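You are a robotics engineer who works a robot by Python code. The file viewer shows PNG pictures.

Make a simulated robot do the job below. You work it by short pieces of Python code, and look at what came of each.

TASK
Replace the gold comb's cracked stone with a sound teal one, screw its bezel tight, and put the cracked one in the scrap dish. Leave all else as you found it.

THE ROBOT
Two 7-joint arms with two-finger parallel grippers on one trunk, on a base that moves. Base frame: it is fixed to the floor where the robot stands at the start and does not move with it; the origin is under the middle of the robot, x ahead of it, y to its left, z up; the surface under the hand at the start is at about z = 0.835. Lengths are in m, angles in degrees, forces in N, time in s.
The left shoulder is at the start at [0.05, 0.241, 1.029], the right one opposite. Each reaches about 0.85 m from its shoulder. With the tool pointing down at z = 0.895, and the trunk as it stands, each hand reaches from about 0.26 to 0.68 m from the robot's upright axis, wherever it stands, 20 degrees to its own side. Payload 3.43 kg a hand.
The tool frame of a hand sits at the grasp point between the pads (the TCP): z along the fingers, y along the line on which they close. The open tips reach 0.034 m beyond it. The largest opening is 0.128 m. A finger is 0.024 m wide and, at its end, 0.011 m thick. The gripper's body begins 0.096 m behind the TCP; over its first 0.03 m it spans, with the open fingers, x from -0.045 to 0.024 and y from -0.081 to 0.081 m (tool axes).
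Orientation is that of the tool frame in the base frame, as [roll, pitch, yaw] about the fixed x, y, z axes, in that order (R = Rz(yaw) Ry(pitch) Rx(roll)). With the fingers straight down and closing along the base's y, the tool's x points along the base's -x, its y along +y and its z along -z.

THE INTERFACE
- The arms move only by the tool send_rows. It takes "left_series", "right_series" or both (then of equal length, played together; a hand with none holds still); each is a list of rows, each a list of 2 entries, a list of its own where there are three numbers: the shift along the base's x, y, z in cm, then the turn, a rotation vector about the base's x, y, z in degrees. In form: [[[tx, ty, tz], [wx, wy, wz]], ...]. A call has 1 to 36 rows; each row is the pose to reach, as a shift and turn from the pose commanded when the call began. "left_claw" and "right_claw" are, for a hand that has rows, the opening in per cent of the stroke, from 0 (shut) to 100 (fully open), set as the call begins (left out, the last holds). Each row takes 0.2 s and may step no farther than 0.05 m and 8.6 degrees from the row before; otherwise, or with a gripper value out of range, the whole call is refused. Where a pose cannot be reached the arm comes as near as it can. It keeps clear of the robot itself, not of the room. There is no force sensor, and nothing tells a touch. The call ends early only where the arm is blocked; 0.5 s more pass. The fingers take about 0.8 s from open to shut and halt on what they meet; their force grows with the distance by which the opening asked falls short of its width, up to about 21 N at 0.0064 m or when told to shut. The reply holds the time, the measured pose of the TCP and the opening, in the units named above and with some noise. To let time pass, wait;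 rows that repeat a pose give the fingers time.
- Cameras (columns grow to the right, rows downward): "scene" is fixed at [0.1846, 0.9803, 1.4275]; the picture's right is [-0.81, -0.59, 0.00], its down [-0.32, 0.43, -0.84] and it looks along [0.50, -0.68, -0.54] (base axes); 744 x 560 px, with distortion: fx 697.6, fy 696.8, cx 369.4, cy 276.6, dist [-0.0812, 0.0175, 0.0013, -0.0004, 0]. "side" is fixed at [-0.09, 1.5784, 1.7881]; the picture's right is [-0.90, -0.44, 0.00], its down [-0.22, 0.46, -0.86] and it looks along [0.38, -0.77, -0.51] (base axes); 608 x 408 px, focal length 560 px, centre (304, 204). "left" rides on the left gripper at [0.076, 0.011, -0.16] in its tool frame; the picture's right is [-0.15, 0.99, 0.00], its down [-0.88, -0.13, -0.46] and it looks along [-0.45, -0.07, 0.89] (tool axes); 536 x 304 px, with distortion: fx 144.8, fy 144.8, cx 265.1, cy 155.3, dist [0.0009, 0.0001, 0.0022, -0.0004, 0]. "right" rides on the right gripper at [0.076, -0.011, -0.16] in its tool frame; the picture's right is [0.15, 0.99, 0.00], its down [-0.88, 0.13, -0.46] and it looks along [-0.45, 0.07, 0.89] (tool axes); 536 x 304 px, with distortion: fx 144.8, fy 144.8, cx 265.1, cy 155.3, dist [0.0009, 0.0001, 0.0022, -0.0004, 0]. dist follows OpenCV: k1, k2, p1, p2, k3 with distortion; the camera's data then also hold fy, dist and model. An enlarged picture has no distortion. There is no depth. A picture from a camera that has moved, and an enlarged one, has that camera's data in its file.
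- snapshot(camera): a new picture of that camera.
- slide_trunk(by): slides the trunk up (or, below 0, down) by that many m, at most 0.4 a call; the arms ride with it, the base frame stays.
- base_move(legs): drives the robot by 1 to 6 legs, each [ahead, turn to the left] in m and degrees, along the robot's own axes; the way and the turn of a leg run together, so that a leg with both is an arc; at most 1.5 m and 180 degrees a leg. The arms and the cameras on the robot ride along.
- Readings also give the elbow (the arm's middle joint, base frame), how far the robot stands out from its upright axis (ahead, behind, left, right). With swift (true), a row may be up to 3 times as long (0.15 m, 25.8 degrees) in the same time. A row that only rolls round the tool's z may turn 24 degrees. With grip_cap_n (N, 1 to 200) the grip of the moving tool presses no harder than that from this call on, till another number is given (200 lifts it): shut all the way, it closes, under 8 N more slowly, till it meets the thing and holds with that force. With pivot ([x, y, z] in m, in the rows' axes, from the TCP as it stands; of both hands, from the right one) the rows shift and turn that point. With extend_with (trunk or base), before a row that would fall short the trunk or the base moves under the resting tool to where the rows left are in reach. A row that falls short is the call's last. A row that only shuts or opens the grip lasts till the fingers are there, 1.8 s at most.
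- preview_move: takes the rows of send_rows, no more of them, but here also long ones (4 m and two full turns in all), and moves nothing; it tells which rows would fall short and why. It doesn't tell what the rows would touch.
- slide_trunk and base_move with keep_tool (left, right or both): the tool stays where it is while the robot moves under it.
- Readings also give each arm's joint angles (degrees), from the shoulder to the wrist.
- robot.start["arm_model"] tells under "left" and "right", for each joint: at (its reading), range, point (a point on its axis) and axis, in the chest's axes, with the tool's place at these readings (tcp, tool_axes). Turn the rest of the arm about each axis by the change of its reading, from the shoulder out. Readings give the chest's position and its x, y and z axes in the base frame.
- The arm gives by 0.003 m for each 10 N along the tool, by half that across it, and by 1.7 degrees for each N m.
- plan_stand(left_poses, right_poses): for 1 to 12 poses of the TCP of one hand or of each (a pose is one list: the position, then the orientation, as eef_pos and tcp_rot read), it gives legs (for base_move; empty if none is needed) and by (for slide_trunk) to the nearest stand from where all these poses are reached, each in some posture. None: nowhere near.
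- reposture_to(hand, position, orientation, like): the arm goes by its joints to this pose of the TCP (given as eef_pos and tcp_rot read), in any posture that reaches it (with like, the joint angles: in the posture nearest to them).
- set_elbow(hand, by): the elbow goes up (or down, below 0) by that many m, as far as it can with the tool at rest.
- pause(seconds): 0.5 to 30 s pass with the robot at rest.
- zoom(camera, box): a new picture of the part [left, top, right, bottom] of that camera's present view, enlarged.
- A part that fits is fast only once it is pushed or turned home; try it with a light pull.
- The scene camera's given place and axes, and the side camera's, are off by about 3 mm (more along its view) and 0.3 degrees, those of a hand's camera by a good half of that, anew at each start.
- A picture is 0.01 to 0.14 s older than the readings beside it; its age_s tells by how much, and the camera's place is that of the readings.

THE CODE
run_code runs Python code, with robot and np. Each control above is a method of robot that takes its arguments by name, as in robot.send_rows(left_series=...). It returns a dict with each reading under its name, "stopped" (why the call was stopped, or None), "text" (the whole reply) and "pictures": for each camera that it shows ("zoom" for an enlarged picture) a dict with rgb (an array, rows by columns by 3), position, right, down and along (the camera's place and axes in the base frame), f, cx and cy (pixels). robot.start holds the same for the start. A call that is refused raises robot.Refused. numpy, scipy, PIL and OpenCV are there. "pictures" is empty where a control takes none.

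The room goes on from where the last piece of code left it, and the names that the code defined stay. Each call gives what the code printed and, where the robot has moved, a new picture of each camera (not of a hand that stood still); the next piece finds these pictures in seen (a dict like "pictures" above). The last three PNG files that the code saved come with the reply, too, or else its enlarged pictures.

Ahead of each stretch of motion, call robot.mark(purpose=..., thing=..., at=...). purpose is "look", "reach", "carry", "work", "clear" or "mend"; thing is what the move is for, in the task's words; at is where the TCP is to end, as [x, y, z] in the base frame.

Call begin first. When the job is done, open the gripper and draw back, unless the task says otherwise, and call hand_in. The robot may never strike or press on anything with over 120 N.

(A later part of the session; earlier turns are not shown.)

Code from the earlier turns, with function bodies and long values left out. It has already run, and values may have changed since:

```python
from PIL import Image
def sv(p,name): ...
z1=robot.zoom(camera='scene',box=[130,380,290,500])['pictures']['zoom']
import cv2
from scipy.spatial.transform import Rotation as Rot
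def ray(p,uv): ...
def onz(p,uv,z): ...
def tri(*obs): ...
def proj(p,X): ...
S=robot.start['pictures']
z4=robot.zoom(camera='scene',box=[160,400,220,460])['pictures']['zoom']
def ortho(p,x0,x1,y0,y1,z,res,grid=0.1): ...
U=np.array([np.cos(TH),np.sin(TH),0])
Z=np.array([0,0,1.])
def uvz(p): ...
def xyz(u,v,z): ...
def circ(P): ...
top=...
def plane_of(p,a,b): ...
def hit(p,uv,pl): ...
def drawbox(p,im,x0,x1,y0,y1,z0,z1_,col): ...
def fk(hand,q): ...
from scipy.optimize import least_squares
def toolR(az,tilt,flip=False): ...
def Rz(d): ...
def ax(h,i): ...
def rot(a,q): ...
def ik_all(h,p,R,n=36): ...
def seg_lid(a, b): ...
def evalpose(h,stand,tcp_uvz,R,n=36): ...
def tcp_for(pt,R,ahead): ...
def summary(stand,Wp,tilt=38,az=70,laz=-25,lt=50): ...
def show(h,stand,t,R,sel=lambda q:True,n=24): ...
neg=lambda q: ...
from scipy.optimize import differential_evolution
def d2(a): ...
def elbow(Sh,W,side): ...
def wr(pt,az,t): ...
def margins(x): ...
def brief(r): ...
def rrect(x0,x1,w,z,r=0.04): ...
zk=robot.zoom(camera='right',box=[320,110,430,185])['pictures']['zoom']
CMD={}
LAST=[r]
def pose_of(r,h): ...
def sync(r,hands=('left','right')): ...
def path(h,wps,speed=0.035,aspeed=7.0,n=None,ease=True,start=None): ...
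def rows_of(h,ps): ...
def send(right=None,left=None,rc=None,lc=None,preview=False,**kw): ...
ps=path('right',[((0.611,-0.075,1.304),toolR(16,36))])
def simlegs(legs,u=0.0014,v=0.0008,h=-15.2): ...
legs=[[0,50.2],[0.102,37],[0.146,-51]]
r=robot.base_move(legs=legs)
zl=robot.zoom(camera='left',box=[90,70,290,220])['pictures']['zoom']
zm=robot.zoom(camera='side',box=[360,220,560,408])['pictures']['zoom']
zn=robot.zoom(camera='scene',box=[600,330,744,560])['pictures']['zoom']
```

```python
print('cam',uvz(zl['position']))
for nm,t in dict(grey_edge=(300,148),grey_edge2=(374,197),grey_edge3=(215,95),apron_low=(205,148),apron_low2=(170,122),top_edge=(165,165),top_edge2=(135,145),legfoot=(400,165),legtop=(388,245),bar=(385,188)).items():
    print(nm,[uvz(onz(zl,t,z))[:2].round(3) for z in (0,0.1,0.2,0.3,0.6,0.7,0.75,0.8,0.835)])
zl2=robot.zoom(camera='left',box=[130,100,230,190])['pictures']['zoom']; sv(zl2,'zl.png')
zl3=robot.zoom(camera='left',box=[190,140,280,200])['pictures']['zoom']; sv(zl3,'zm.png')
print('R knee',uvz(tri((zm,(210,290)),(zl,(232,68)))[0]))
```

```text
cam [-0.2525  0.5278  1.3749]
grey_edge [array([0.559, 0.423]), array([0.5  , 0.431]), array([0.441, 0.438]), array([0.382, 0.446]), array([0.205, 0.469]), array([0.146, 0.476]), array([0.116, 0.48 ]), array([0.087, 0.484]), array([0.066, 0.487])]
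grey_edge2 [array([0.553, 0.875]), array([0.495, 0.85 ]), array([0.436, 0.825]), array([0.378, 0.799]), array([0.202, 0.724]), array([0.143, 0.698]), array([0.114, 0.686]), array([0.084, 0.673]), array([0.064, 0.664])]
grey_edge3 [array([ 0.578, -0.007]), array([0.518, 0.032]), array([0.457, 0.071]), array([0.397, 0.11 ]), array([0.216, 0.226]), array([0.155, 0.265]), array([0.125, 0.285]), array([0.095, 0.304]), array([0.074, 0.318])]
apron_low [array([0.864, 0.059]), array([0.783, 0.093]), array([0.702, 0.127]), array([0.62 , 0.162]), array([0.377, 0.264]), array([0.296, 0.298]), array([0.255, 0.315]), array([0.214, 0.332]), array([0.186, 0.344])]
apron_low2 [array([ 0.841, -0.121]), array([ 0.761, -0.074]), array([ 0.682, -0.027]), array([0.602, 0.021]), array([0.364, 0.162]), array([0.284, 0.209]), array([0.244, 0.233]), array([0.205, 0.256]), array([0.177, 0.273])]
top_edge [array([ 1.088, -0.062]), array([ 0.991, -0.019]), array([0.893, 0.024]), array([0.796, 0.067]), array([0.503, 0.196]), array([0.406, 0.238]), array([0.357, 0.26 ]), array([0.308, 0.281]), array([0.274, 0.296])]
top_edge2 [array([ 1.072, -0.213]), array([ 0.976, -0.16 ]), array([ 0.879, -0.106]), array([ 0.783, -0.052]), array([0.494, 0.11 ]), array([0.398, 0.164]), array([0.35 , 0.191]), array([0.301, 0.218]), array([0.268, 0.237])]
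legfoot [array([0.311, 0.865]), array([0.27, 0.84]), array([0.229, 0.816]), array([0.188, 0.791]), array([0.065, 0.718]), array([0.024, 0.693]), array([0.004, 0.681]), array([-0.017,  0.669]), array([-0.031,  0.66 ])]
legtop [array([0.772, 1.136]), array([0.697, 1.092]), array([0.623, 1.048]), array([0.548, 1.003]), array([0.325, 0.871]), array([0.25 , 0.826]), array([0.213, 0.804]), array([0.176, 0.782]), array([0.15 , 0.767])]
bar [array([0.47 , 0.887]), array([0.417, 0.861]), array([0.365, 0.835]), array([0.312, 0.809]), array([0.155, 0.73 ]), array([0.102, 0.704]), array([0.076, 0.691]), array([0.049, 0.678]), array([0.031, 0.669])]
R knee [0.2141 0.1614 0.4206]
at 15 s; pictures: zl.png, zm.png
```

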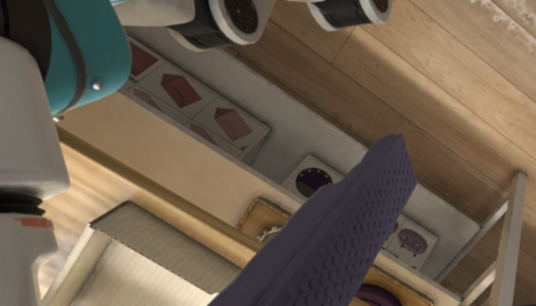

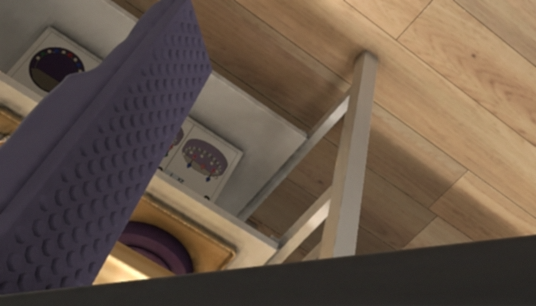

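```python
legs=[[0,-22],[0.075,-6]];print(simlegs(legs,0.0852,0.1355,48.6))
robot.mark(purpose='reach',thing='gold comb',at=xyz(0.70,0.46,1.304).tolist())
r=robot.base_move(legs=legs);brief(r);sync(r)
```

```text
(np.float64(0.15389580576592227), np.float64(0.16551245957726982), 20.6)
t 18.7 stopped stopped in leg 2: the robot was blocked (the scanner: something stands in the base's way); the commanded pose is now the measured one
  left tcp [0.0435 0.6708 1.2148] [180.0, -0.1, -140.5] gap 0.1279 E [0.29  0.554 1.327] [116.3, 8.1, 48.8, 108.3, 50.7, 112.3, 45.8]
  right tcp [0.6421 0.4812 1.3033] [-179.8, 36.1, -109.0] gap 0.0712 E [0.456 0.127 1.35 ] [124.3, -11.9, -85.0, 27.8, 100.9, -82.9, 12.9]
  base [0.1237 0.1532] 23.9 chest [0.0768, 0.1779, 1.1799] out [0.659, 0.28, 0.587, 0.301]
at 19 s; pictures: scene, right, left, side
```

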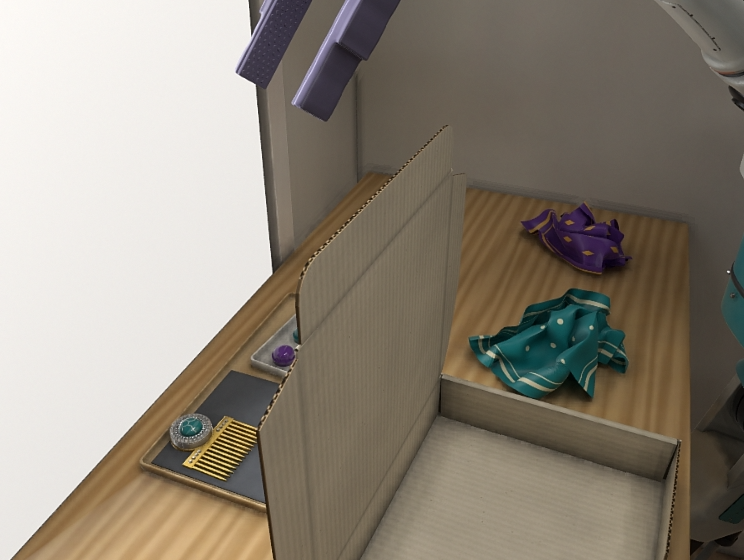

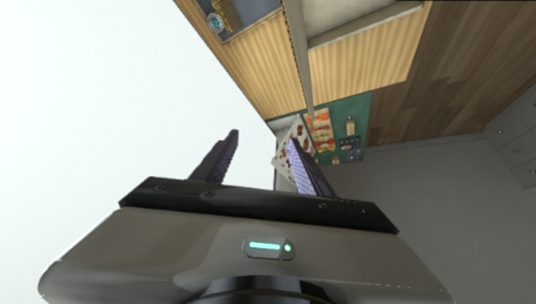

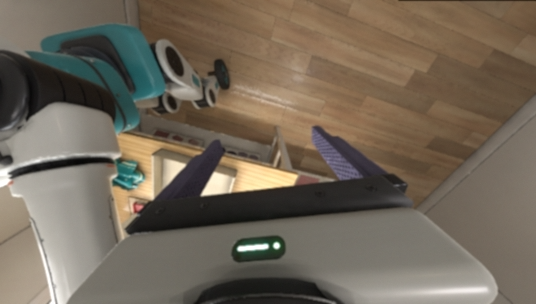

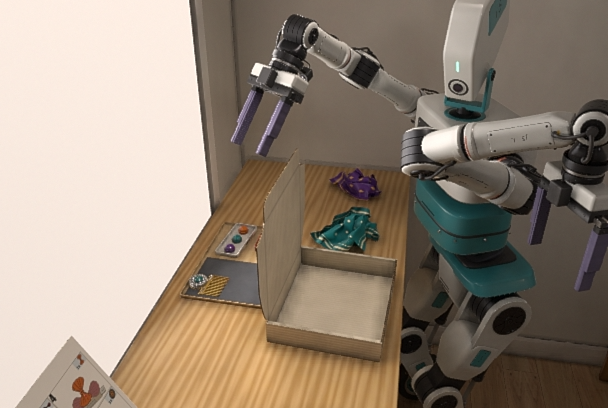

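```python
ST=(0.1237,0.1532,23.9,0.151)
for dzr in ((0.15,0.152),(0.05,0.152)):
    f=lambda y:np.r_[ST[:3],y]
    rr=differential_evolution(lambda y:-min(margins(f(y)).values())+0.0002*y[3],[dzr,(0.66,0.85),(-0.08,0.08),(20,55),(35,85),(-20,70),(-45,10),(45,58)],seed=1,maxiter=100,popsize=10,tol=1e-4,polish=False)
    print(f(rr.x).round(3),{k:round(float(v),3) for k,v in margins(f(rr.x)).items()})
for t,af in ((38,52),(42,52),(45,52),(42,46),(42,58),(48,50)):
    m=margins(np.r_[ST,0.70,0.01,t,af,af-50,-32,52]);print(t,af,{k:round(float(v),3) for k,v in m.items()})
R1=seen['right']
zo=robot.zoom(camera='right',box=[185,0,275,50])['pictures']['zoom']; sv(zo,'zo.png')
```

```text
[  0.124   0.153  23.9     0.15    0.694  -0.004  45.04   55.314  -7.853
 -34.3    49.73 ] {'fetchL': 0.03, 'fetchlid': 0.03, 'putwall': 0.03, 'vertwall': 0.062, 'vertL': 0.17, 'stoneL': 0.03, 'q2': 0.032, 'llid': 0.047, 'lbody': 0.044, 'lclear': 0.033, 'tray': 0.047}
[  0.124   0.153  23.9     0.082   0.688  -0.021  42.404  56.08  -19.868
 -35.163  55.61 ] {'fetchL': 0.033, 'fetchlid': 0.033, 'putwall': 0.042, 'vertwall': 0.045, 'vertL': 0.183, 'stoneL': 0.033, 'q2': 0.04, 'llid': 0.051, 'lbody': 0.049, 'lclear': 0.038, 'tray': 0.068}
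38 52 {'fetchL': 0.014, 'fetchlid': 0.011, 'putwall': 0.018, 'vertwall': 0.073, 'vertL': 0.163, 'stoneL': 0.029, 'q2': 0.037, 'llid': 0.059, 'lbody': 0.034, 'lclear': 0.039, 'tray': 0.035}
42 52 {'fetchL': 0.025, 'fetchlid': 0.019, 'putwall': 0.016, 'vertwall': 0.073, 'vertL': 0.163, 'stoneL': 0.029, 'q2': 0.037, 'llid': 0.059, 'lbody': 0.034, 'lclear': 0.039, 'tray': 0.035}
45 52 {'fetchL': 0.033, 'fetchlid': 0.022, 'putwall': 0.015, 'vertwall': 0.073, 'vertL': 0.163, 'stoneL': 0.029, 'q2': 0.037, 'llid': 0.059, 'lbody': 0.034, 'lclear': 0.039, 'tray': 0.035}
42 46 {'fetchL': 0.029, 'fetchlid': 0.006, 'putwall': 0.031, 'vertwall': 0.073, 'vertL': 0.163, 'stoneL': 0.029, 'q2': 0.037, 'llid': 0.059, 'lbody': 0.034, 'lclear': 0.039, 'tray': 0.035}
42 58 {'fetchL': 0.019, 'fetchlid': 0.029, 'putwall': 0.002, 'vertwall': 0.073, 'vertL': 0.163, 'stoneL': 0.029, 'q2': 0.037, 'llid': 0.059, 'lbody': 0.034, 'lclear': 0.039, 'tray': 0.035}
48 50 {'fetchL': 0.041, 'fetchlid': 0.019, 'putwall': 0.02, 'vertwall': 0.073, 'vertL': 0.163, 'stoneL': 0.029, 'q2': 0.037, 'llid': 0.059, 'lbody': 0.034, 'lclear': 0.039, 'tray': 0.035}
at 19 s; pictures: zo.png
```

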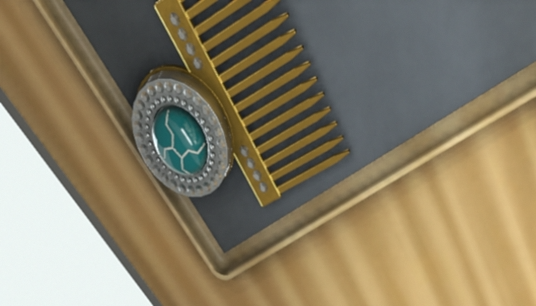

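```python
Rf=toolR(56,45)
ps=path('right',[((0.775,0.315,1.25),toolR(56,41)),((0.805,0.29,1.12),Rf),((0.80,0.335,0.96),Rf)],speed=0.04)
t=send(right=ps,preview=True)
if 'every row is in reach' in t:
    robot.mark(purpose='reach',thing='gold comb',at=xyz(0.80,0.335,0.96).tolist())
    r=send(right=ps,rc=48)
    R2=robot.snapshot(camera='right')['pictures']['right']
    c=proj(R2,xyz(0.83,0.43,0.85))[0];print(c)
    zp=robot.zoom(camera='right',box=[c[0]-45,c[1]-26,c[0]+45,c[1]+26])['pictures']['zoom']; sv(zp,'zp.png')
```

```text
PREVIEW 16 every row is in reach
t 22.4 stopped None
  left tcp [0.0435 0.6707 1.2148] [180.0, -0.1, -140.5] gap 0.1279 E [0.292 0.556 1.328] [116.3, 8.1, 48.8, 108.2, 50.7, 112.3, 45.8]
  right tcp [0.8019 0.3353 0.9607] [179.9, 45.0, -108.5] gap 0.0612 E [ 0.578 -0.071  1.164] [87.7, 31.5, -95.7, 74.9, 77.3, -39.1, 17.9]
  base [0.1237 0.1532] 23.9 chest [0.0768, 0.1778, 1.1794] out [0.745, 0.28, 0.587, 0.452]
  err right [1.9 0.3 0.7] mm [0.04 0.06 0.07] deg
[279.8283 119.42  ]
at 22 s; pictures: scene, right, side, zp.png
```

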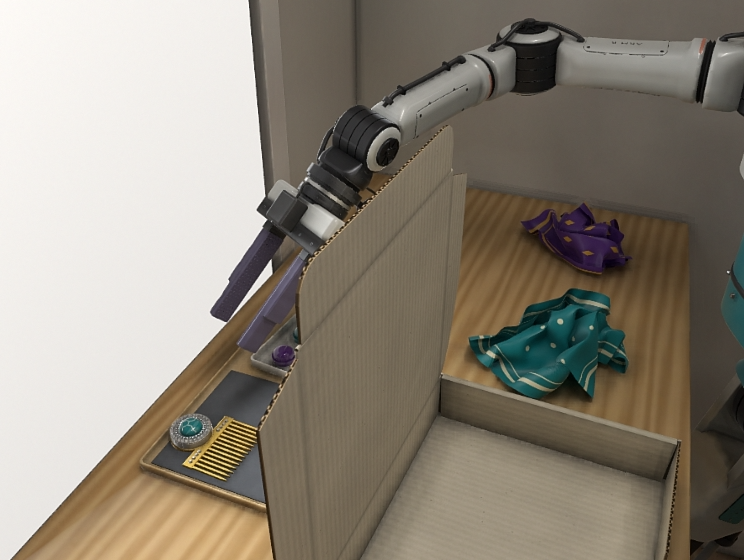

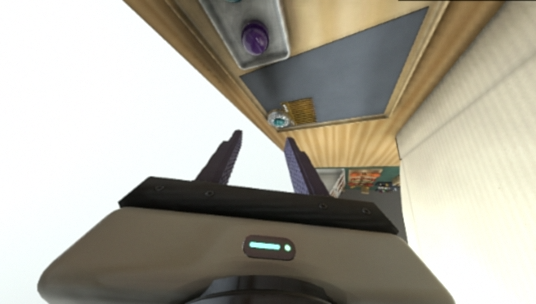

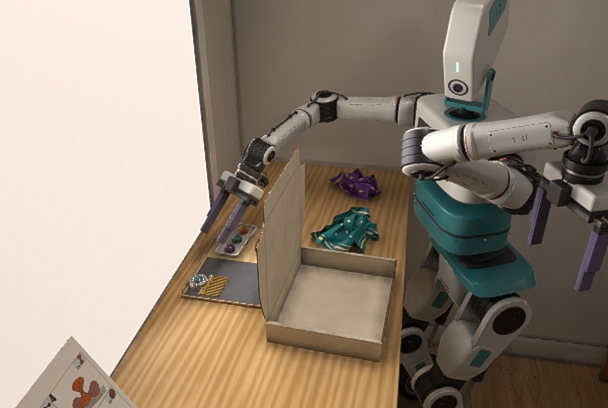

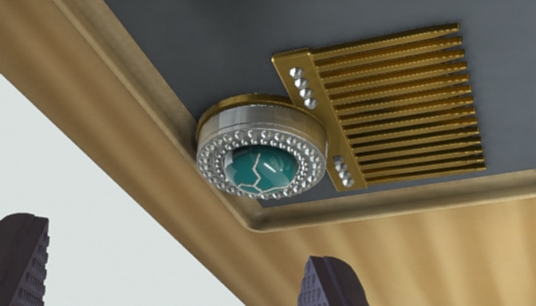

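```python
def shot(cam,X,w,scale=1):
    s=robot.snapshot(camera=cam);p=s['pictures'][cam];c=proj(p,X)[0];H,Wd=p['rgb'].shape[:2];h=w*H/Wd
    x0=min(max(c[0]-w/2,0),Wd-w);y0=min(max(c[1]-h/2,0),H-h)
    z=robot.zoom(camera=cam,box=[x0,y0,x0+w,y0+h]);q=z['pictures']['zoom'];q['r']=z;return q
def big(p,k=2):
    q=dict(p);q['rgb']=cv2.resize(p['rgb'],None,fx=k,fy=k,interpolation=cv2.INTER_CUBIC)
    q['f']=p['f']*k;q['cx']=(p['cx']+.5)*k-.5;q['cy']=(p['cy']+.5)*k-.5
    if 'fy' in p:q['fy']=p['fy']*k
    return q
def poly(p,im,P,col,closed=True):
    q=proj(p,P);cv2.polylines(im,[np.round(np.clip(q,-4000,4000)*8).astype(np.int32)],closed,col,1,cv2.LINE_AA,3)
def fingers(p,im,pose,gap,col=(255,0,0)):
    t,R=pose
    for s in (-1,1):
        y0=s*gap/2;y1=s*(gap/2+0.011)
        poly(p,im,[t+R@np.array(a) for a in [(-.012,y0,.034),(.012,y0,.034),(.012,y1,.034),(-.012,y1,.034)]],col)
        for x in (-.012,.012): poly(p,im,[t+R@np.array(a) for a in [(x,y0,.034),(x,y0,.01)]],col,False)
def ring(c,r,n=72):
    a=np.linspace(0,2*np.pi,n,endpoint=False);return np.array(c)+r*np.stack([np.cos(a),np.sin(a),0*a],1)
s=robot.snapshot(camera='right');print(s.keys());print(s['text'])
pose=pose_of(r,'right')
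a=big(shot('right',pose[0]+pose[1][:,2]*0.034,90));b=shot('scene',pose[0]+pose[1][:,2]*0.03,124)
for p,n in ((a,'a.png'),(b,'b.png')):
    im=p['rgb'].copy();fingers(p,im,pose,r['right_finger_gap']);Image.fromarray(im).save(n)
zpb=big(zp,2);sv(zpb,'c.png')
```

```text
dict_keys(['stopped', 'text', 'taken', 'pictures'])
taken
at 22 s; pictures: a.png, b.png, c.png
```

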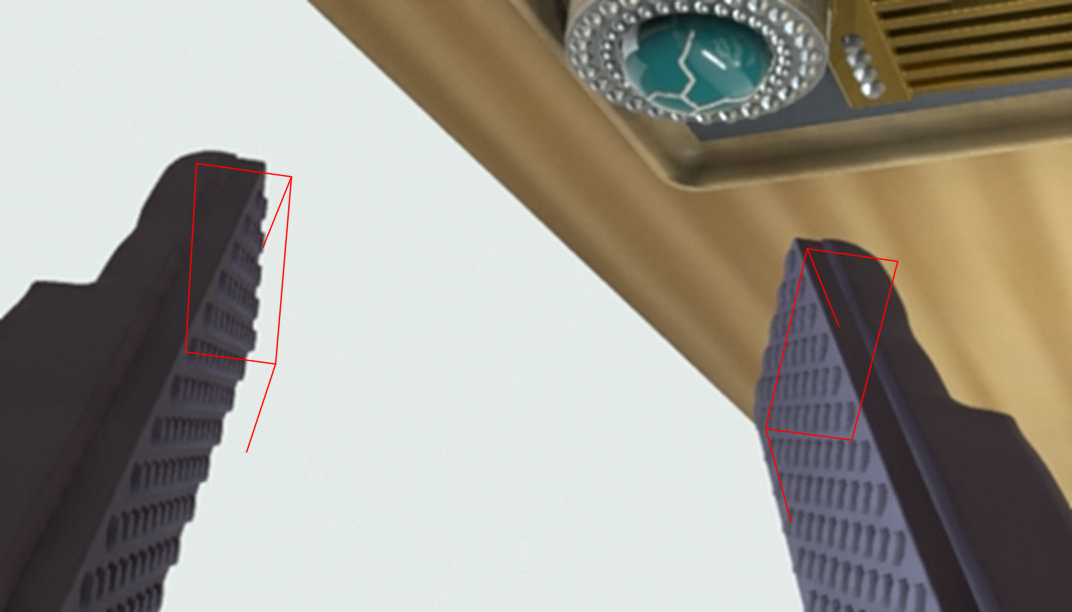

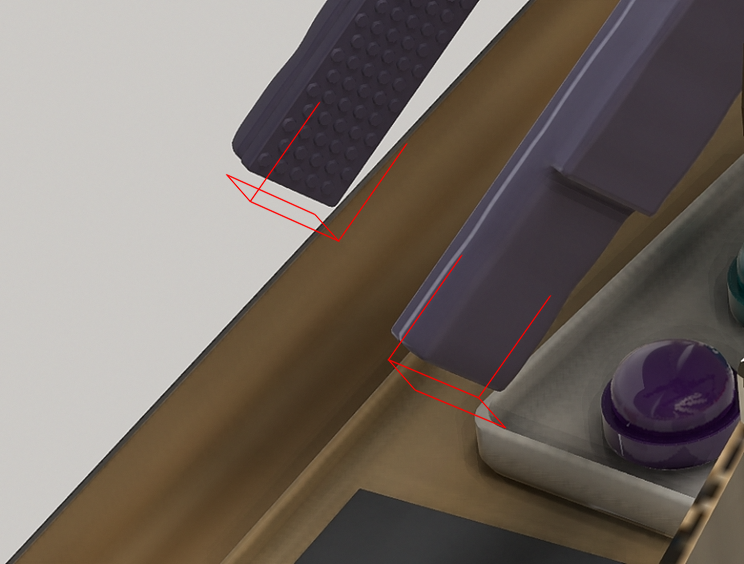

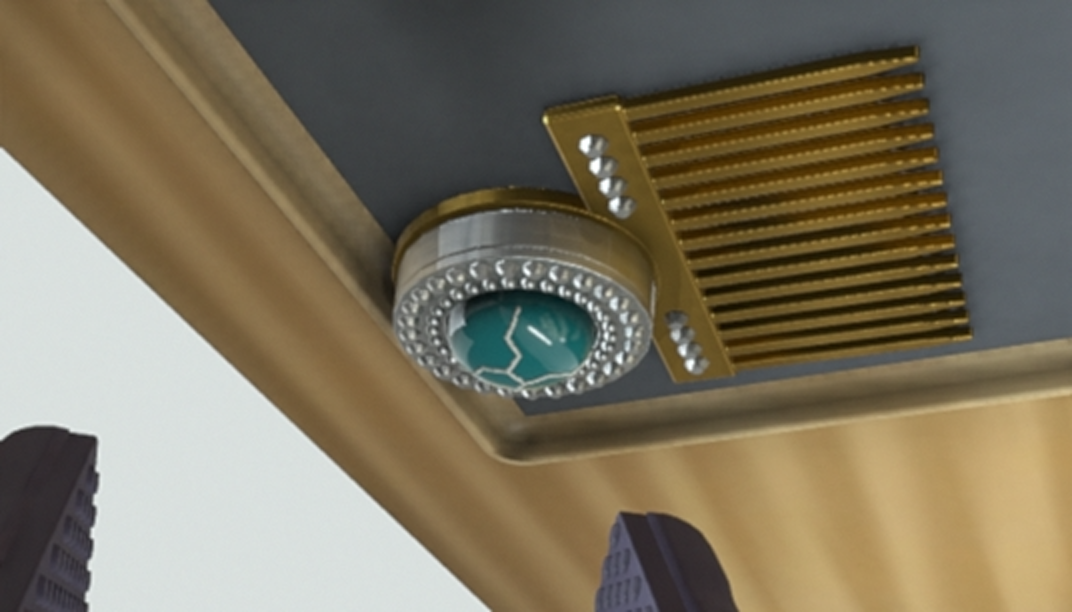

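```python
CAL={k:np.zeros(6) for k in ('right','left','scene','side')}
def cal(p,cam,x=None):
    x=CAL[cam] if x is None else x
    q=dict(p);M=np.stack([p['right'],p['down'],p['along']],1)
    u_,_,vt=np.linalg.svd(M);M=u_@vt
    q['position']=np.array(p['position'])+M@x[:3];M=M@Rot.from_rotvec(x[3:]).as_matrix()
    q['right'],q['down'],q['along']=M.T;return q
PRI={'right':(0.0018,0.003),'left':(0.0018,0.003),'scene':(0.0035,0.005),'side':(0.0035,0.005)}
g=r['right_finger_gap'];t0,Rr=pose
KN=[] # known points: (pic,cam,uv,fn(pad offset)->xyz,sigma_px)
def fc(pose,g,sx,sy): return lambda po:pose[0]+pose[1]@np.array([0.012*sx,sy*(g/2+po),0.034])
KN+=[(a,'right',(264,161),fc(pose,g,1,-1),2),(a,'right',(797,239),fc(pose,g,1,1),2),
     (b,'scene',(245,167),fc(pose,g,-1,-1),3),(b,'scene',(333,207),fc(pose,g,1,-1),3),(b,'scene',(391,331),fc(pose,g,-1,1),3)]
OB={'A':[(z1,'scene',(247,396),2),(zpb,'right',(674,380),3),(zo,'right',(263,206),2)],
    'B':[(z1,'scene',(448,168),2),(zpb,'right',(544,115),3),(zo,'right',(153,5),2)],
    'C':[(z1,'scene',(101,388),2),(zpb,'right',(525,413),3),(zo,'right',(225,253),2),(zk,'right',(392,246),2)],
    'D':[(z1,'scene',(451,464),2),(zpb,'right',(970,335),3),(zo,'right',(349,151),2)]}
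def ba(cams=('right','scene')):
    names=list(OB);x0=np.r_[np.concatenate([CAL[c] for c in cams]),0.001,np.concatenate([tri(*[(o[0],o[2]) for o in OB[k]])[0] for k in names])]
    n=6*len(cams)
    def res(x):
        C=dict(CAL);C.update({c:x[6*i:6*i+6] for i,c in enumerate(cams)});o=[(x[n:n+1]-0.0007)/0.0005]
        for c in cams:o+=[C[c][:3]/PRI[c][0],C[c][3:]/PRI[c][1]]
        for p,c,uv,fn,s in KN:o.append((proj(cal(p,c,C[c]),fn(x[n]))[0]-uv)/s)
        for i,k in enumerate(names):
            for p,c,uv,s in OB[k]:o.append((proj(cal(p,c,C[c]),x[n+1+3*i:n+4+3*i])[0]-uv)/s)
        return np.concatenate(o)
    s=least_squares(res,x0,x_scale=1e-3,loss='soft_l1')
    for i,c in enumerate(cams):CAL[c]=s.x[6*i:6*i+6];print(c,(CAL[c][:3]*1e3).round(1),np.degrees(CAL[c][3:]).round(2))
    print('pad',s.x[n],'res',s.fun.round(1))
    return {k:s.x[n+1+3*i:n+4+3*i] for i,k in enumerate(names)}
PT=ba()
for k,v in PT.items():print(k,uvz(v))
def fitring(obs,c0,r0,fixr=False,fixz=False):
    def res(x):
        z=c0[2] if fixz else x[2];rad=r0 if fixr else x[3];o=[]
        for p,pts in obs:
            Q=proj(p,ring([x[0],x[1],z],rad,720));sc=np.linalg.norm(np.array(p['position'])-c0)/p['f']*1000
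            for t in pts:
                d=np.linalg.norm(Q-t,axis=1);i=d.argmin();e=Q[(i+1)%720]-Q[i-1];e/=np.linalg.norm(e);w=t-Q[i];o.append((e[0]*w[1]-e[1]*w[0])*sc)
        return np.array(o)
    s=least_squares(res,np.r_[c0,r0],x_scale=1e-3,diff_step=1e-5);x=s.x
    if fixz:x[2]=c0[2]
    if fixr:x[3]=r0
    print('ring',uvz(x[:3]),'r %.4f'%x[3],'rms mm %.2f'%np.sqrt(np.mean(s.fun**2)));return x[:3],x[3]
cB,rB=fitring([(cal(z4,'scene'),top),(cal(zpb,'right'),[(392,320),(405,290),(445,265),(510,254),(580,263),(630,288),(652,325),(640,360),(410,358)]),(cal(zo,'right'),[(132,115),(142,88),(165,78),(200,95),(224,135),(225,170),(200,197),(165,187),(140,152)])],xyz(0.83,0.43,0.855),0.0237)
```

```text
right [1.4 1.6 0.2] [ 0.08  0.22 -0.05]
scene [-0.7  2.   1. ] [-0.31  0.06  0.09]
pad 0.0010114800605193746 res [ 0.6  0.8  0.9  0.1  0.5  1.3 -0.3 -0.2  0.6  0.3 -1.1  0.2  0.3 -0.1
  0.8  0.1 -0.4  0.3  0.3  0.5  0.2 -0.5 -0.1 -0.1 -0.1  0.1 -0.2  0.1
  0.1 -0.  -0.1 -0.3  0.1  1.  -0.3 -0.1  0.  -0.2  0.2 -0.1 -0.3  0.2
 -1.4 -0.  -0.1  0.1 -0.1 -0.   0.2]
A [0.8181 0.4784 0.8411]
B [0.8125 0.3949 0.8414]
C [0.8542 0.4867 0.8382]
D [0.7617 0.4793 0.8413]
ring [0.833  0.4356 0.8522] r 0.0236 rms mm 0.39
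at 22 s; pictures: none, as the robot has not moved
```

```python
a2=big(shot('right',xyz(0.84,0.47,0.845),60));b2=shot('scene',xyz(0.84,0.47,0.845),90)
for p,cam,n in ((a2,'right','a.png'),(b2,'scene','b.png')):
    im=p['rgb'].copy();q=cal(p,cam)
    poly(q,im,ring(cB,rB),(255,0,0));poly(q,im,ring(cB-0.0105*Z,rB),(0,255,0))
    Image.fromarray(im).save(n)
```

```text
at 22 s; pictures: a.png, b.png
```

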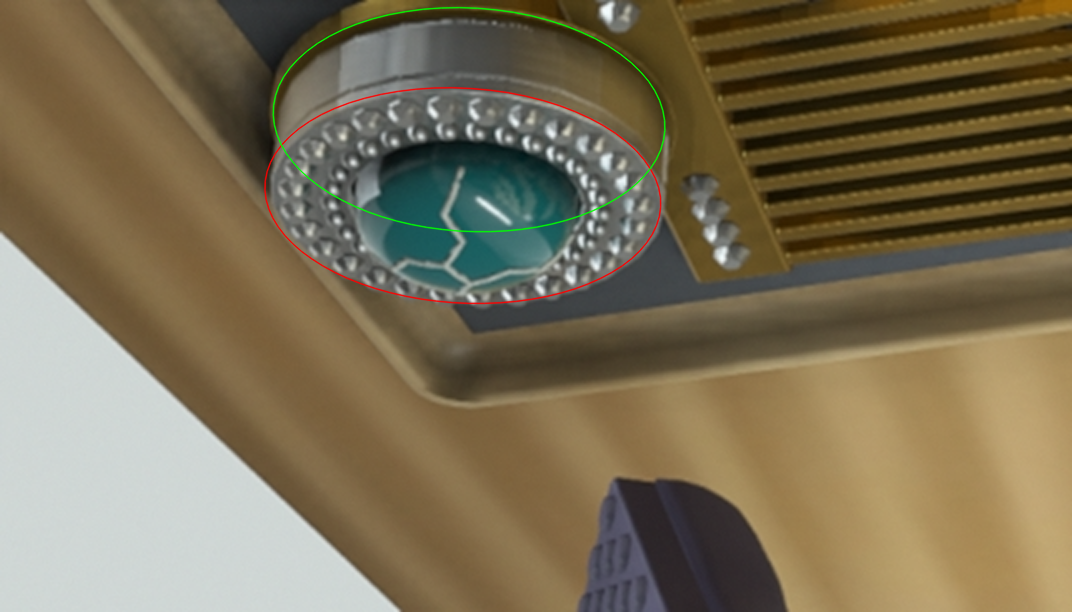

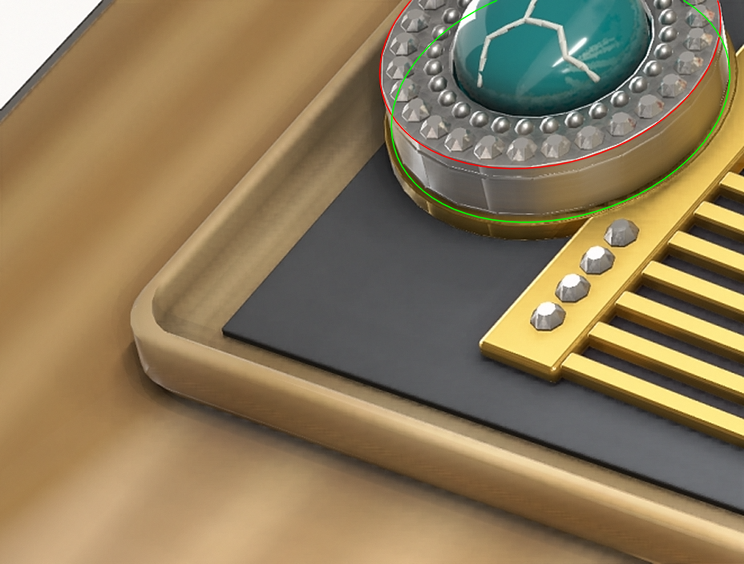

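```python
A2=cal(a2,'right');B2=cal(b2,'scene')
print('rim inner top',uvz(hit(B2,(400,424),plane_of(A2,(520,391),(1060,323)))))
bt=onz(B2,(400,478),0.835);print('wall bottom',uvz(bt),[proj(B2,bt+dz*Z)[0].round() for dz in (0.006,0.008,0.01)])
print('back rim inner',uvz(onz(B2,(260,175),0.844)),uvz(onz(A2,(220,165),0.844)))
def tcp_corner(c,R,zc,sx=1,fwd=0.0):
    hdir=R[:,2].copy();hdir[2]=0;hdir/=np.linalg.norm(hdir)
    return uvz(np.r_[c[:2],zc]+hdir*fwd-R@np.array([0.012*sx,0,0.034]))
G=tcp_corner(cB,Rf,0.8448);print(G)
CMD['right']=(pose[0].copy(),CMD['right'][1])
pre=G+np.array([-0.004,-0.006,0.022])
ps=path('right',[(tuple(pre),Rf)],speed=0.025)
t=send(right=ps+path('right',[(tuple(G),Rf)],start=ps[-1]),preview=True)
show('right',ST,G,Rf,lambda q:q[5]<0 and -125<q[2]<-55,36)
if 'every row is in reach' in t:
    robot.mark(purpose='reach',thing='gold comb',at=xyz(*G).tolist())
    r=send(right=ps)
    pose=pose_of(r,'right')
    a=big(shot('right',cB+0.008*Z,90));b=shot('scene',cB+0.012*Z,124)
    for p,cam,n in ((a,'right','a.png'),(b,'scene','b.png')):
        im=p['rgb'].copy();q=cal(p,cam);fingers(q,im,pose,r['right_finger_gap']);poly(q,im,ring(cB,rB),(255,0,0));Image.fromarray(im).save(n)
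```

```text
rim inner top [0.8183 0.4962 0.8446]
wall bottom [0.8192 0.4974 0.835 ] [array([393., 447.]), array([391., 437.]), array([388., 427.])]
back rim inner [0.8626 0.465  0.844 ] [0.8637 0.4301 0.844 ]
[0.8243 0.4227 0.8773]
PREVIEW 10 every row is in reach
    [  87.    5. -123.   41.  118.  -22.   -3.] E [0.55 0.07 1.15] lid 0.088
    [  84.    7. -114.   41.  105.  -25.    0.] E [0.56 0.06 1.14] lid 0.091
    [  81.    8. -104.   41.   95.  -29.    1.] E [0.56 0.05 1.13] lid 0.092
    [ 78.   9. -94.  41.  85. -32.   1.] E [0.55 0.05 1.11] lid 0.092
    [ 74.   9. -84.  41.  77. -36.   0.] E [0.55 0.05 1.1 ] lid 0.091
    [ 71.   8. -74.  41.  69. -39.  -1.] E [0.55 0.05 1.08] lid 0.089
    [ 68.   7. -64.  41.  61. -42.  -4.] E [0.54 0.05 1.07] lid 0.087
t 24.2 stopped None
  left tcp [0.0435 0.6708 1.2148] [180.0, -0.1, -140.5] gap 0.1279 E [0.292 0.556 1.328] [116.3, 8.1, 48.8, 108.2, 50.7, 112.3, 45.8]
  right tcp [0.8184 0.416  0.8991] [179.9, 45.0, -108.4] gap 0.0612 E [0.56  0.036 1.121] [79.7, 11.9, -92.8, 47.0, 81.6, -34.7, 6.1]
  base [0.1237 0.1532] 23.9 chest [0.0768, 0.1779, 1.1794] out [0.793, 0.28, 0.587, 0.349]
  err right [-1.9 -0.7 -0.2] mm [0.04 0.06 0.17] deg
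at 24 s; pictures: scene, right, side, a.png, b.png
```

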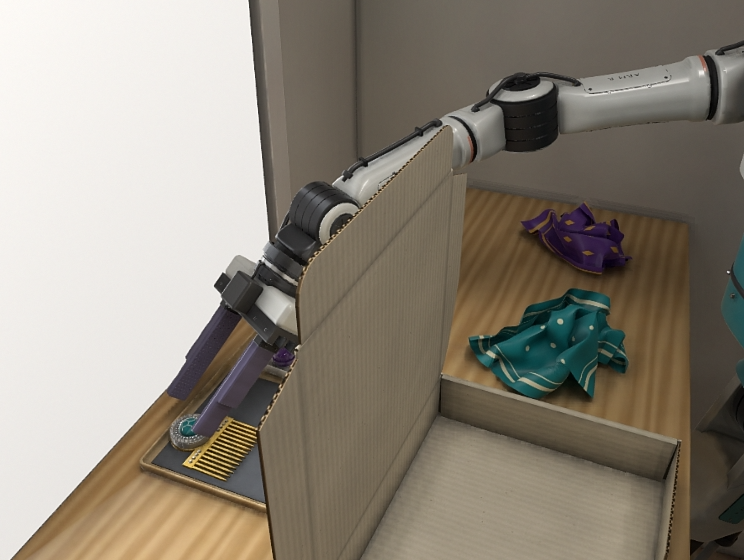

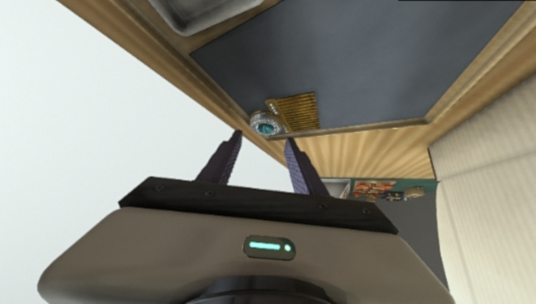

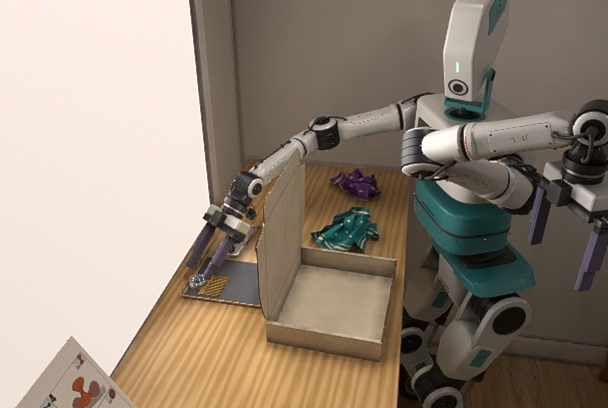

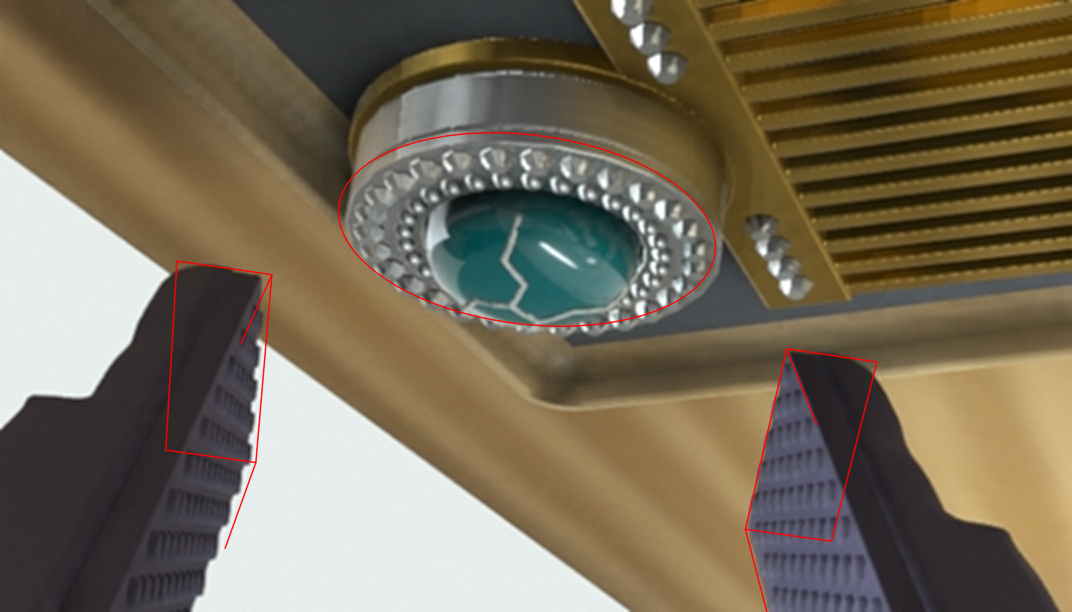

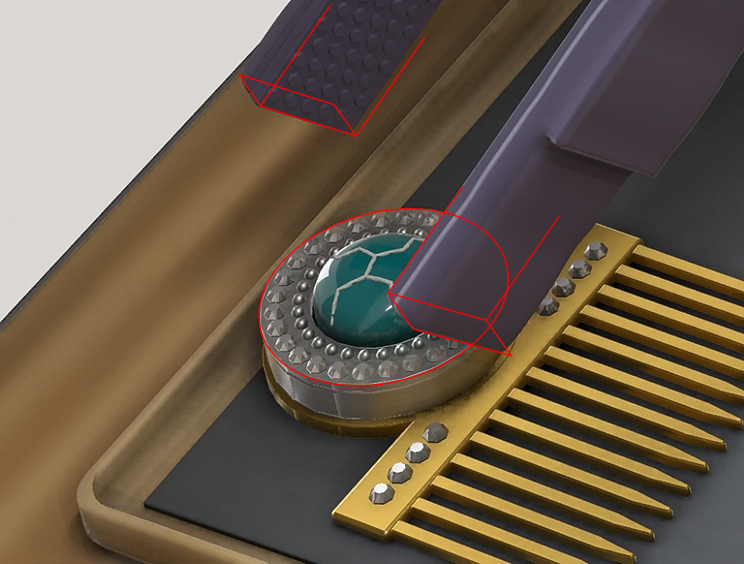

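```python
def camM(p):
    M=np.stack([p['right'],p['down'],p['along']],1);u_,_,vt=np.linalg.svd(M);return u_@vt
NOM={}
for h in ('left','right'):
    t_,R_=pose_of(robot.start,h);print(h,R_.T@(S[h]['position']-t_),R_.T@camM(S[h]))
t_,R_=pose;print(R_.T@(a['position']-t_),R_.T@camM(a))
t_,R_=pose;print('seen',R_.T@(seen['right']['position']-t_))
for i in range(4):
    p=robot.snapshot(camera='right')['pictures']['right'];print(p['position'],p['along'],p['age_s'])
print('earlier', R2['position'],zp['position'],a2['position'],KN[0][0]['position'], t0+Rr@np.array([0.076,-0.011,-0.16]))
```

```text
left [ 0.0775  0.0113 -0.1602] [[-0.1451 -0.88   -0.4524]
 [ 0.9894 -0.1287 -0.0669]
 [ 0.0007 -0.4573  0.8893]]
right [ 0.078  -0.0116 -0.1586] [[ 0.1458 -0.8793 -0.4533]
 [ 0.9893  0.1302  0.0656]
 [ 0.0013 -0.4581  0.8889]]
[ 0.0769 -0.0115 -0.1599] [[ 0.1465 -0.8813 -0.4493]
 [ 0.9892  0.1314  0.0648]
 [ 0.0019 -0.454   0.891 ]]
seen [ 0.0769 -0.0115 -0.1599]
[0.6358 0.457  0.9578] [ 0.2362  0.9201 -0.3123] 0.052
[0.6358 0.457  0.9578] [ 0.2362  0.9201 -0.3123] 0.052
[0.6358 0.457  0.9578] [ 0.2362  0.9201 -0.3123] 0.052
[0.6358 0.457  0.9578] [ 0.2362  0.9201 -0.3123] 0.052
earlier [0.6413 0.3749 1.0187] [0.6413 0.3749 1.0187] [0.6413 0.3749 1.0187] [0.6413 0.3749 1.0187] [0.6408 0.3756 1.0201]
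at 24 s; pictures: none, as the robot has not moved
```

```python
print(np.degrees(Rot.from_matrix(camM(R2)@camM(a).T).as_rotvec()))
print('cam shift',uvz(a['position']-R2['position']),'cmd shift',uvz(xyz(*pre)-t0),'read shift',uvz(pose[0]-t0))
print('cam in cmd frame R2',Rf.T@(R2['position']-xyz(0.80,0.335,0.96)), Rf.T@camM(R2))
print('cam in cmd frame a',Rf.T@(a['position']-(xyz(*pre)-(t0-xyz(0.80,0.335,0.96)))))
def fkb(r,h):
    p,R,_=fk(h,r[h+'_joint angles']);C=np.array(r['chest axes']).T;return np.array(r['chest position'])+C@p,C@R
print(uvz(fkb(r,'right')[0]),uvz(pose[0]))
```

```text
[ 0.099   0.1633 -0.0634]
cam shift [ 0.0166  0.0806 -0.0609] cmd shift [ 0.0184  0.0814 -0.0614] read shift [ 0.0166  0.0807 -0.0616]
cam in cmd frame R2 [ 0.0759 -0.0133 -0.1589] [[ 0.1446 -0.8812 -0.4501]
 [ 0.9895  0.1277  0.068 ]
 [-0.0024 -0.4552  0.8904]]
cam in cmd frame a [ 0.0768 -0.0123 -0.1605]
[0.8185 0.4154 0.9007] [0.8184 0.416  0.8991]
at 24 s; pictures: none, as the robot has not moved
```

```python
CMD['right']=(xyz(0.8188,0.416,0.8994),Rf)
G=tcp_corner(cB+Rf[:,1]*0.0008,Rf,0.8454)
ps=path('right',[(tuple(G),Rf)],speed=0.01)
robot.mark(purpose='reach',thing='gold comb',at=xyz(*G).tolist())
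r=send(right=ps,rc=45)
def look2(X,w1=90,w2=124,rings=(),cams=('right','scene'),hand='right'):
    r=LAST[0];out=[]
    for cam,n in zip(cams,('a.png','b.png','c.png')):
        p=big(shot(cam,X,w1)) if cam in('right','left') else shot(cam,X,w2)
        im=p['rgb'].copy();q=cal(p,cam)
        if hand: fingers(q,im,pose_of(r,hand),r[hand+'_finger_gap'])
        for c_,r_ in rings: poly(q,im,ring(c_,r_),(0,255,0))
        Image.fromarray(im).save(n);out.append(q)
    return out
a,b=look2(cB,rings=[(cB,rB)])
```

```text
t 25.4 stopped None
  left tcp [0.0433 0.6706 1.2149] [180.0, -0.1, -140.5] gap 0.1279 E [0.292 0.556 1.328] [116.3, 8.1, 48.8, 108.2, 50.7, 112.3, 45.8]
  right tcp [0.8247 0.4227 0.8804] [180.0, 44.9, -108.5] gap 0.0572 E [0.55  0.054 1.11 ] [77.1, 8.0, -90.9, 39.5, 83.8, -33.4, 0.1]
  base [0.1237 0.1531] 23.9 chest [0.0766, 0.1777, 1.1795] out [0.8, 0.28, 0.587, 0.326]
  err right [ 1.1 -0.5  2.5] mm [-0.08  0.06 -0.  ] deg
at 25 s; pictures: scene, right, side, a.png, b.png
```

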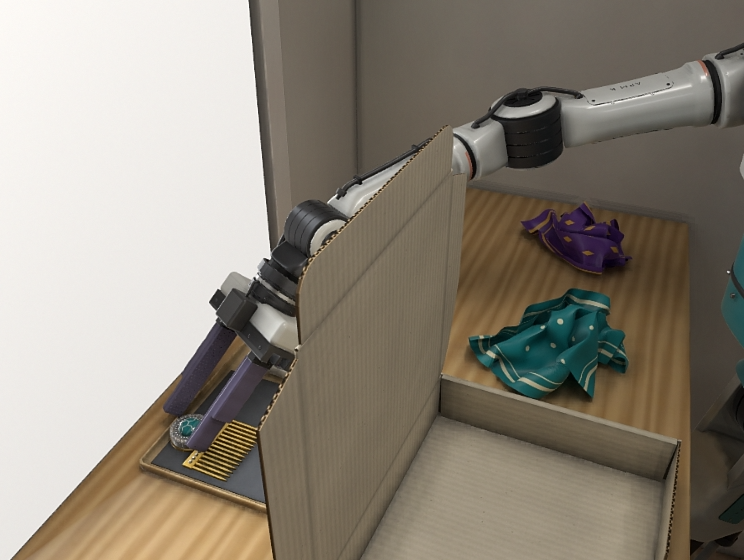

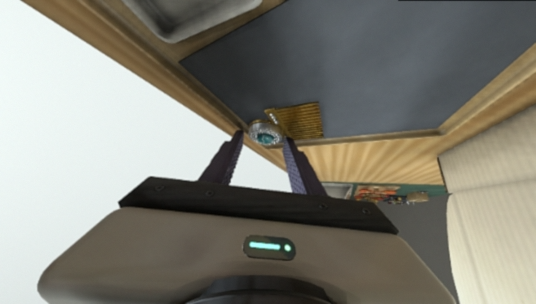

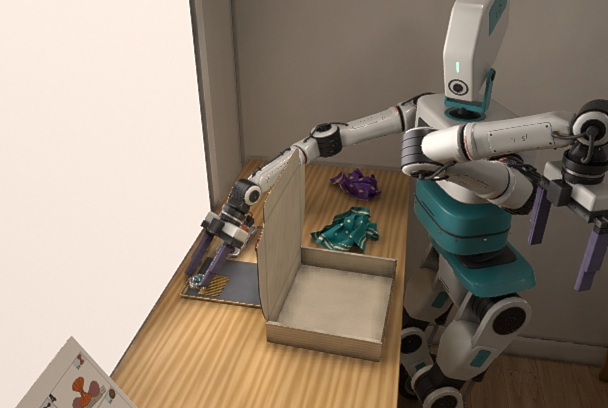

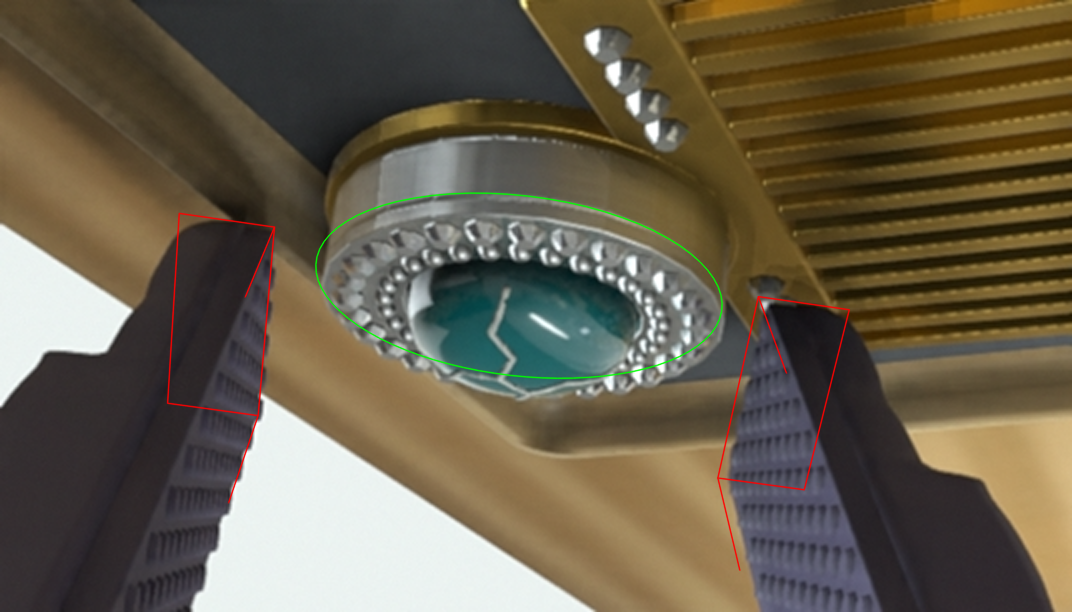

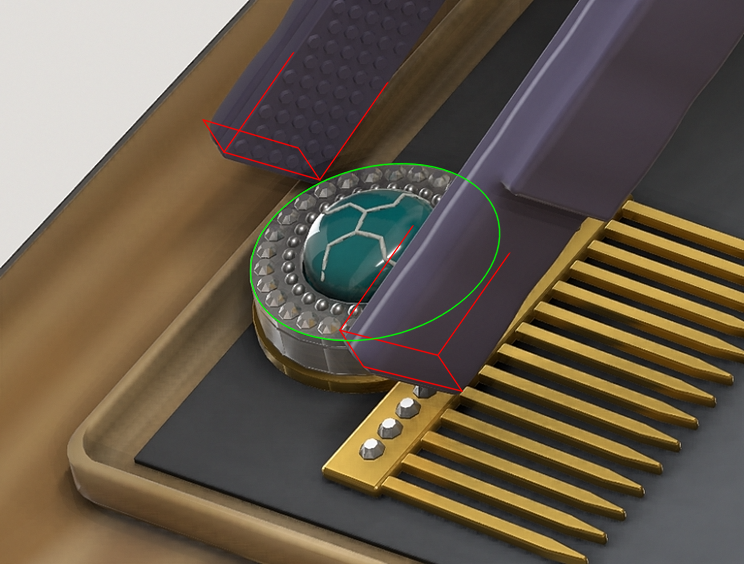

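```python
p0,_=CMD['right']
r=send(right=[(p0-0.0015*Z,Rf),(p0-0.0025*Z,Rf)])
r=send(right=[CMD['right']],rc=0)
a,b=look2(cB,rings=[(cB,rB)])
```

```text
t 26.0 stopped None
  left tcp [0.0415 0.6697 1.2144] [180.0, 0.0, -140.5] gap 0.1279 E [0.292 0.556 1.328] [116.3, 8.1, 48.8, 108.2, 50.7, 112.3, 45.8]
  right tcp [0.8248 0.4228 0.8802] [-179.7, 45.2, -108.5] gap 0.0571 E [0.551 0.054 1.109] [77.0, 7.9, -91.1, 39.4, 83.5, -33.1, 0.3]
  base [0.1237 0.1531] 23.9 chest [0.0763, 0.1789, 1.1794] out [0.8, 0.28, 0.587, 0.326]
  err right [ 1.1 -0.4  4.8] mm [ 0.05 -0.29 -0.21] deg
t 27.3 stopped None
  left tcp [0.0418 0.6699 1.2144] [180.0, -0.1, -140.5] gap 0.1279 E [0.292 0.556 1.328] [116.3, 8.1, 48.8, 108.2, 50.6, 112.3, 45.8]
  right tcp [0.8264 0.4233 0.8778] [-179.6, 45.3, -108.1] gap 0.0461 E [0.551 0.054 1.109] [76.9, 8.0, -90.9, 39.3, 83.5, -33.0, -0.1]
  base [0.1237 0.1532] 23.9 chest [0.0767, 0.1792, 1.1793] out [0.798, 0.28, 0.587, 0.326]
  err right [2.7 0.1 2.4] mm [ 0.09 -0.4   0.12] deg
at 27 s; pictures: scene, right, side, a.png, b.png
```

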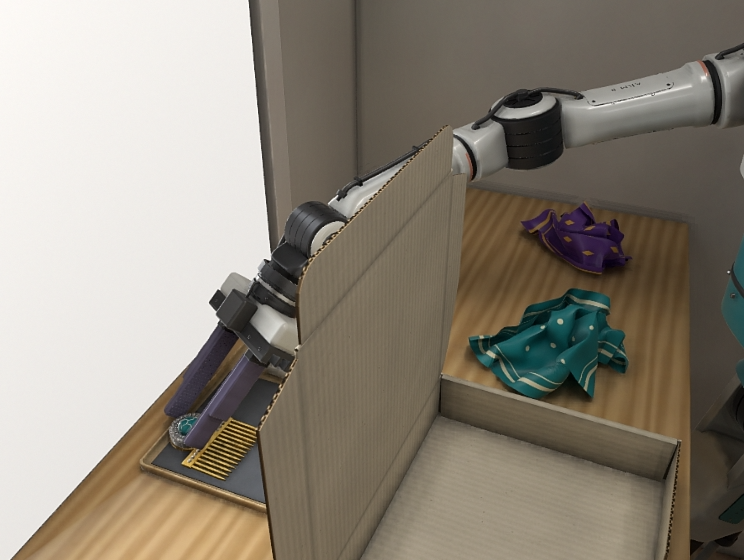

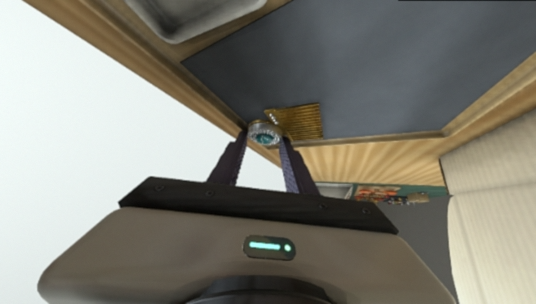

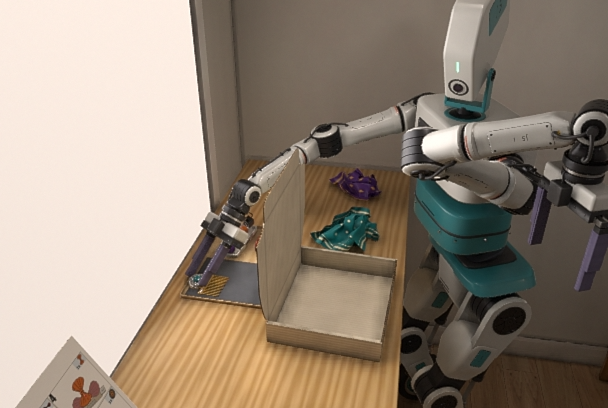

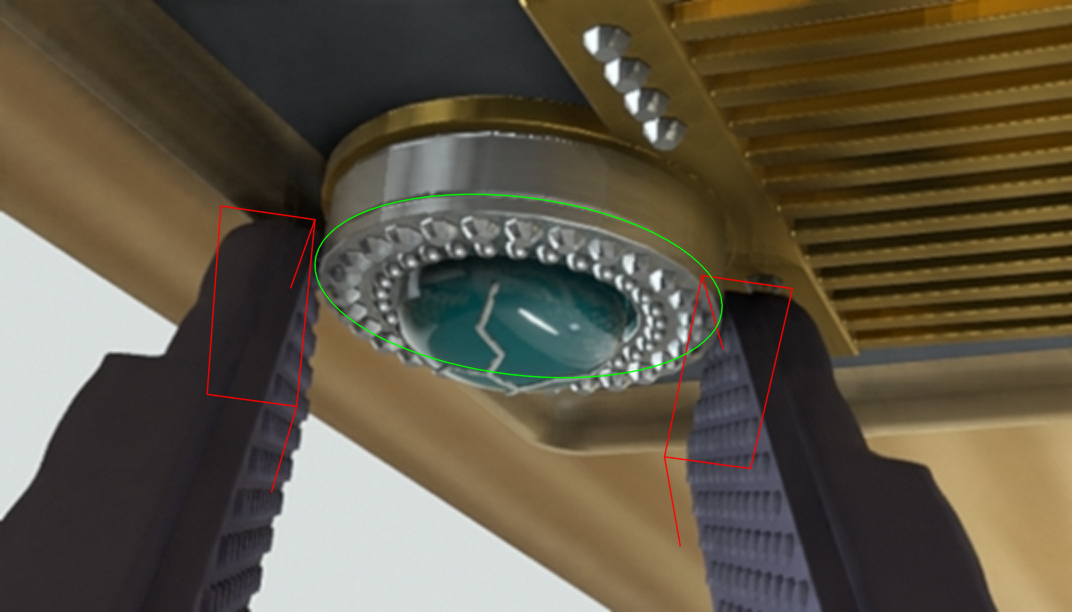

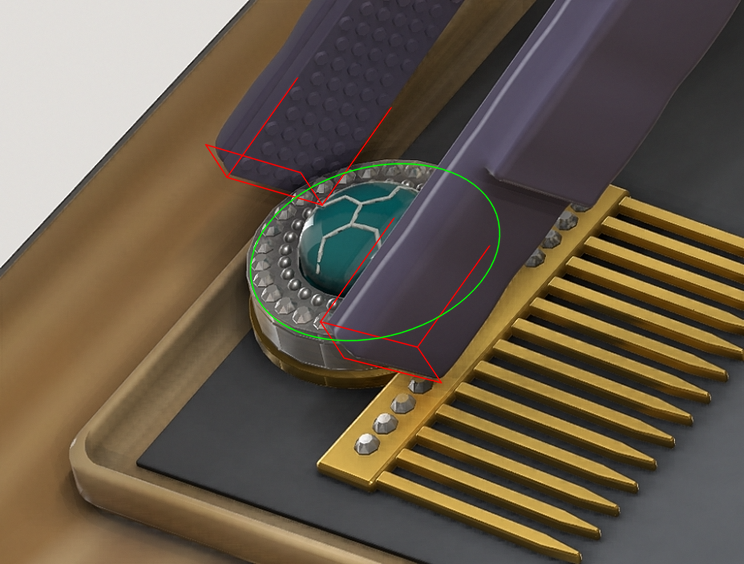

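```python
GRASP0=(CMD['right'][0].copy(),Rf.copy());GR_READ=pose_of(LAST[0],'right')
p0=uvz(CMD['right'][0])
ps=path('right',[(tuple(p0+[0,0,0.008]),Rf,0.006),(tuple(p0+[-0.006,-0.008,0.035]),Rf,0.012)])
robot.mark(purpose='carry',thing='gold comb',at=ps[-1][0].tolist())
r=send(right=ps)
a,b=look2(cB+0.028*Z-0.015*U,w1=120,w2=150)
```

```text
t 29.0 stopped None
  left tcp [0.0425 0.6703 1.215 ] [180.0, -0.1, -140.5] gap 0.1279 E [0.292 0.556 1.328] [116.4, 8.1, 48.7, 108.1, 50.6, 112.3, 45.8]
  right tcp [0.818  0.4158 0.9107] [-180.0, 45.0, -108.4] gap 0.0461 E [0.562 0.029 1.132] [81.7, 12.7, -94.8, 48.8, 82.7, -35.0, 7.7]
  base [0.1237 0.1532] 23.9 chest [0.0778, 0.1798, 1.1776] out [0.789, 0.28, 0.587, 0.355]
  err right [0.3 0.7 0.3] mm [ 0.  -0.   0.1] deg
at 29 s; pictures: scene, right, side, a.png, b.png
```

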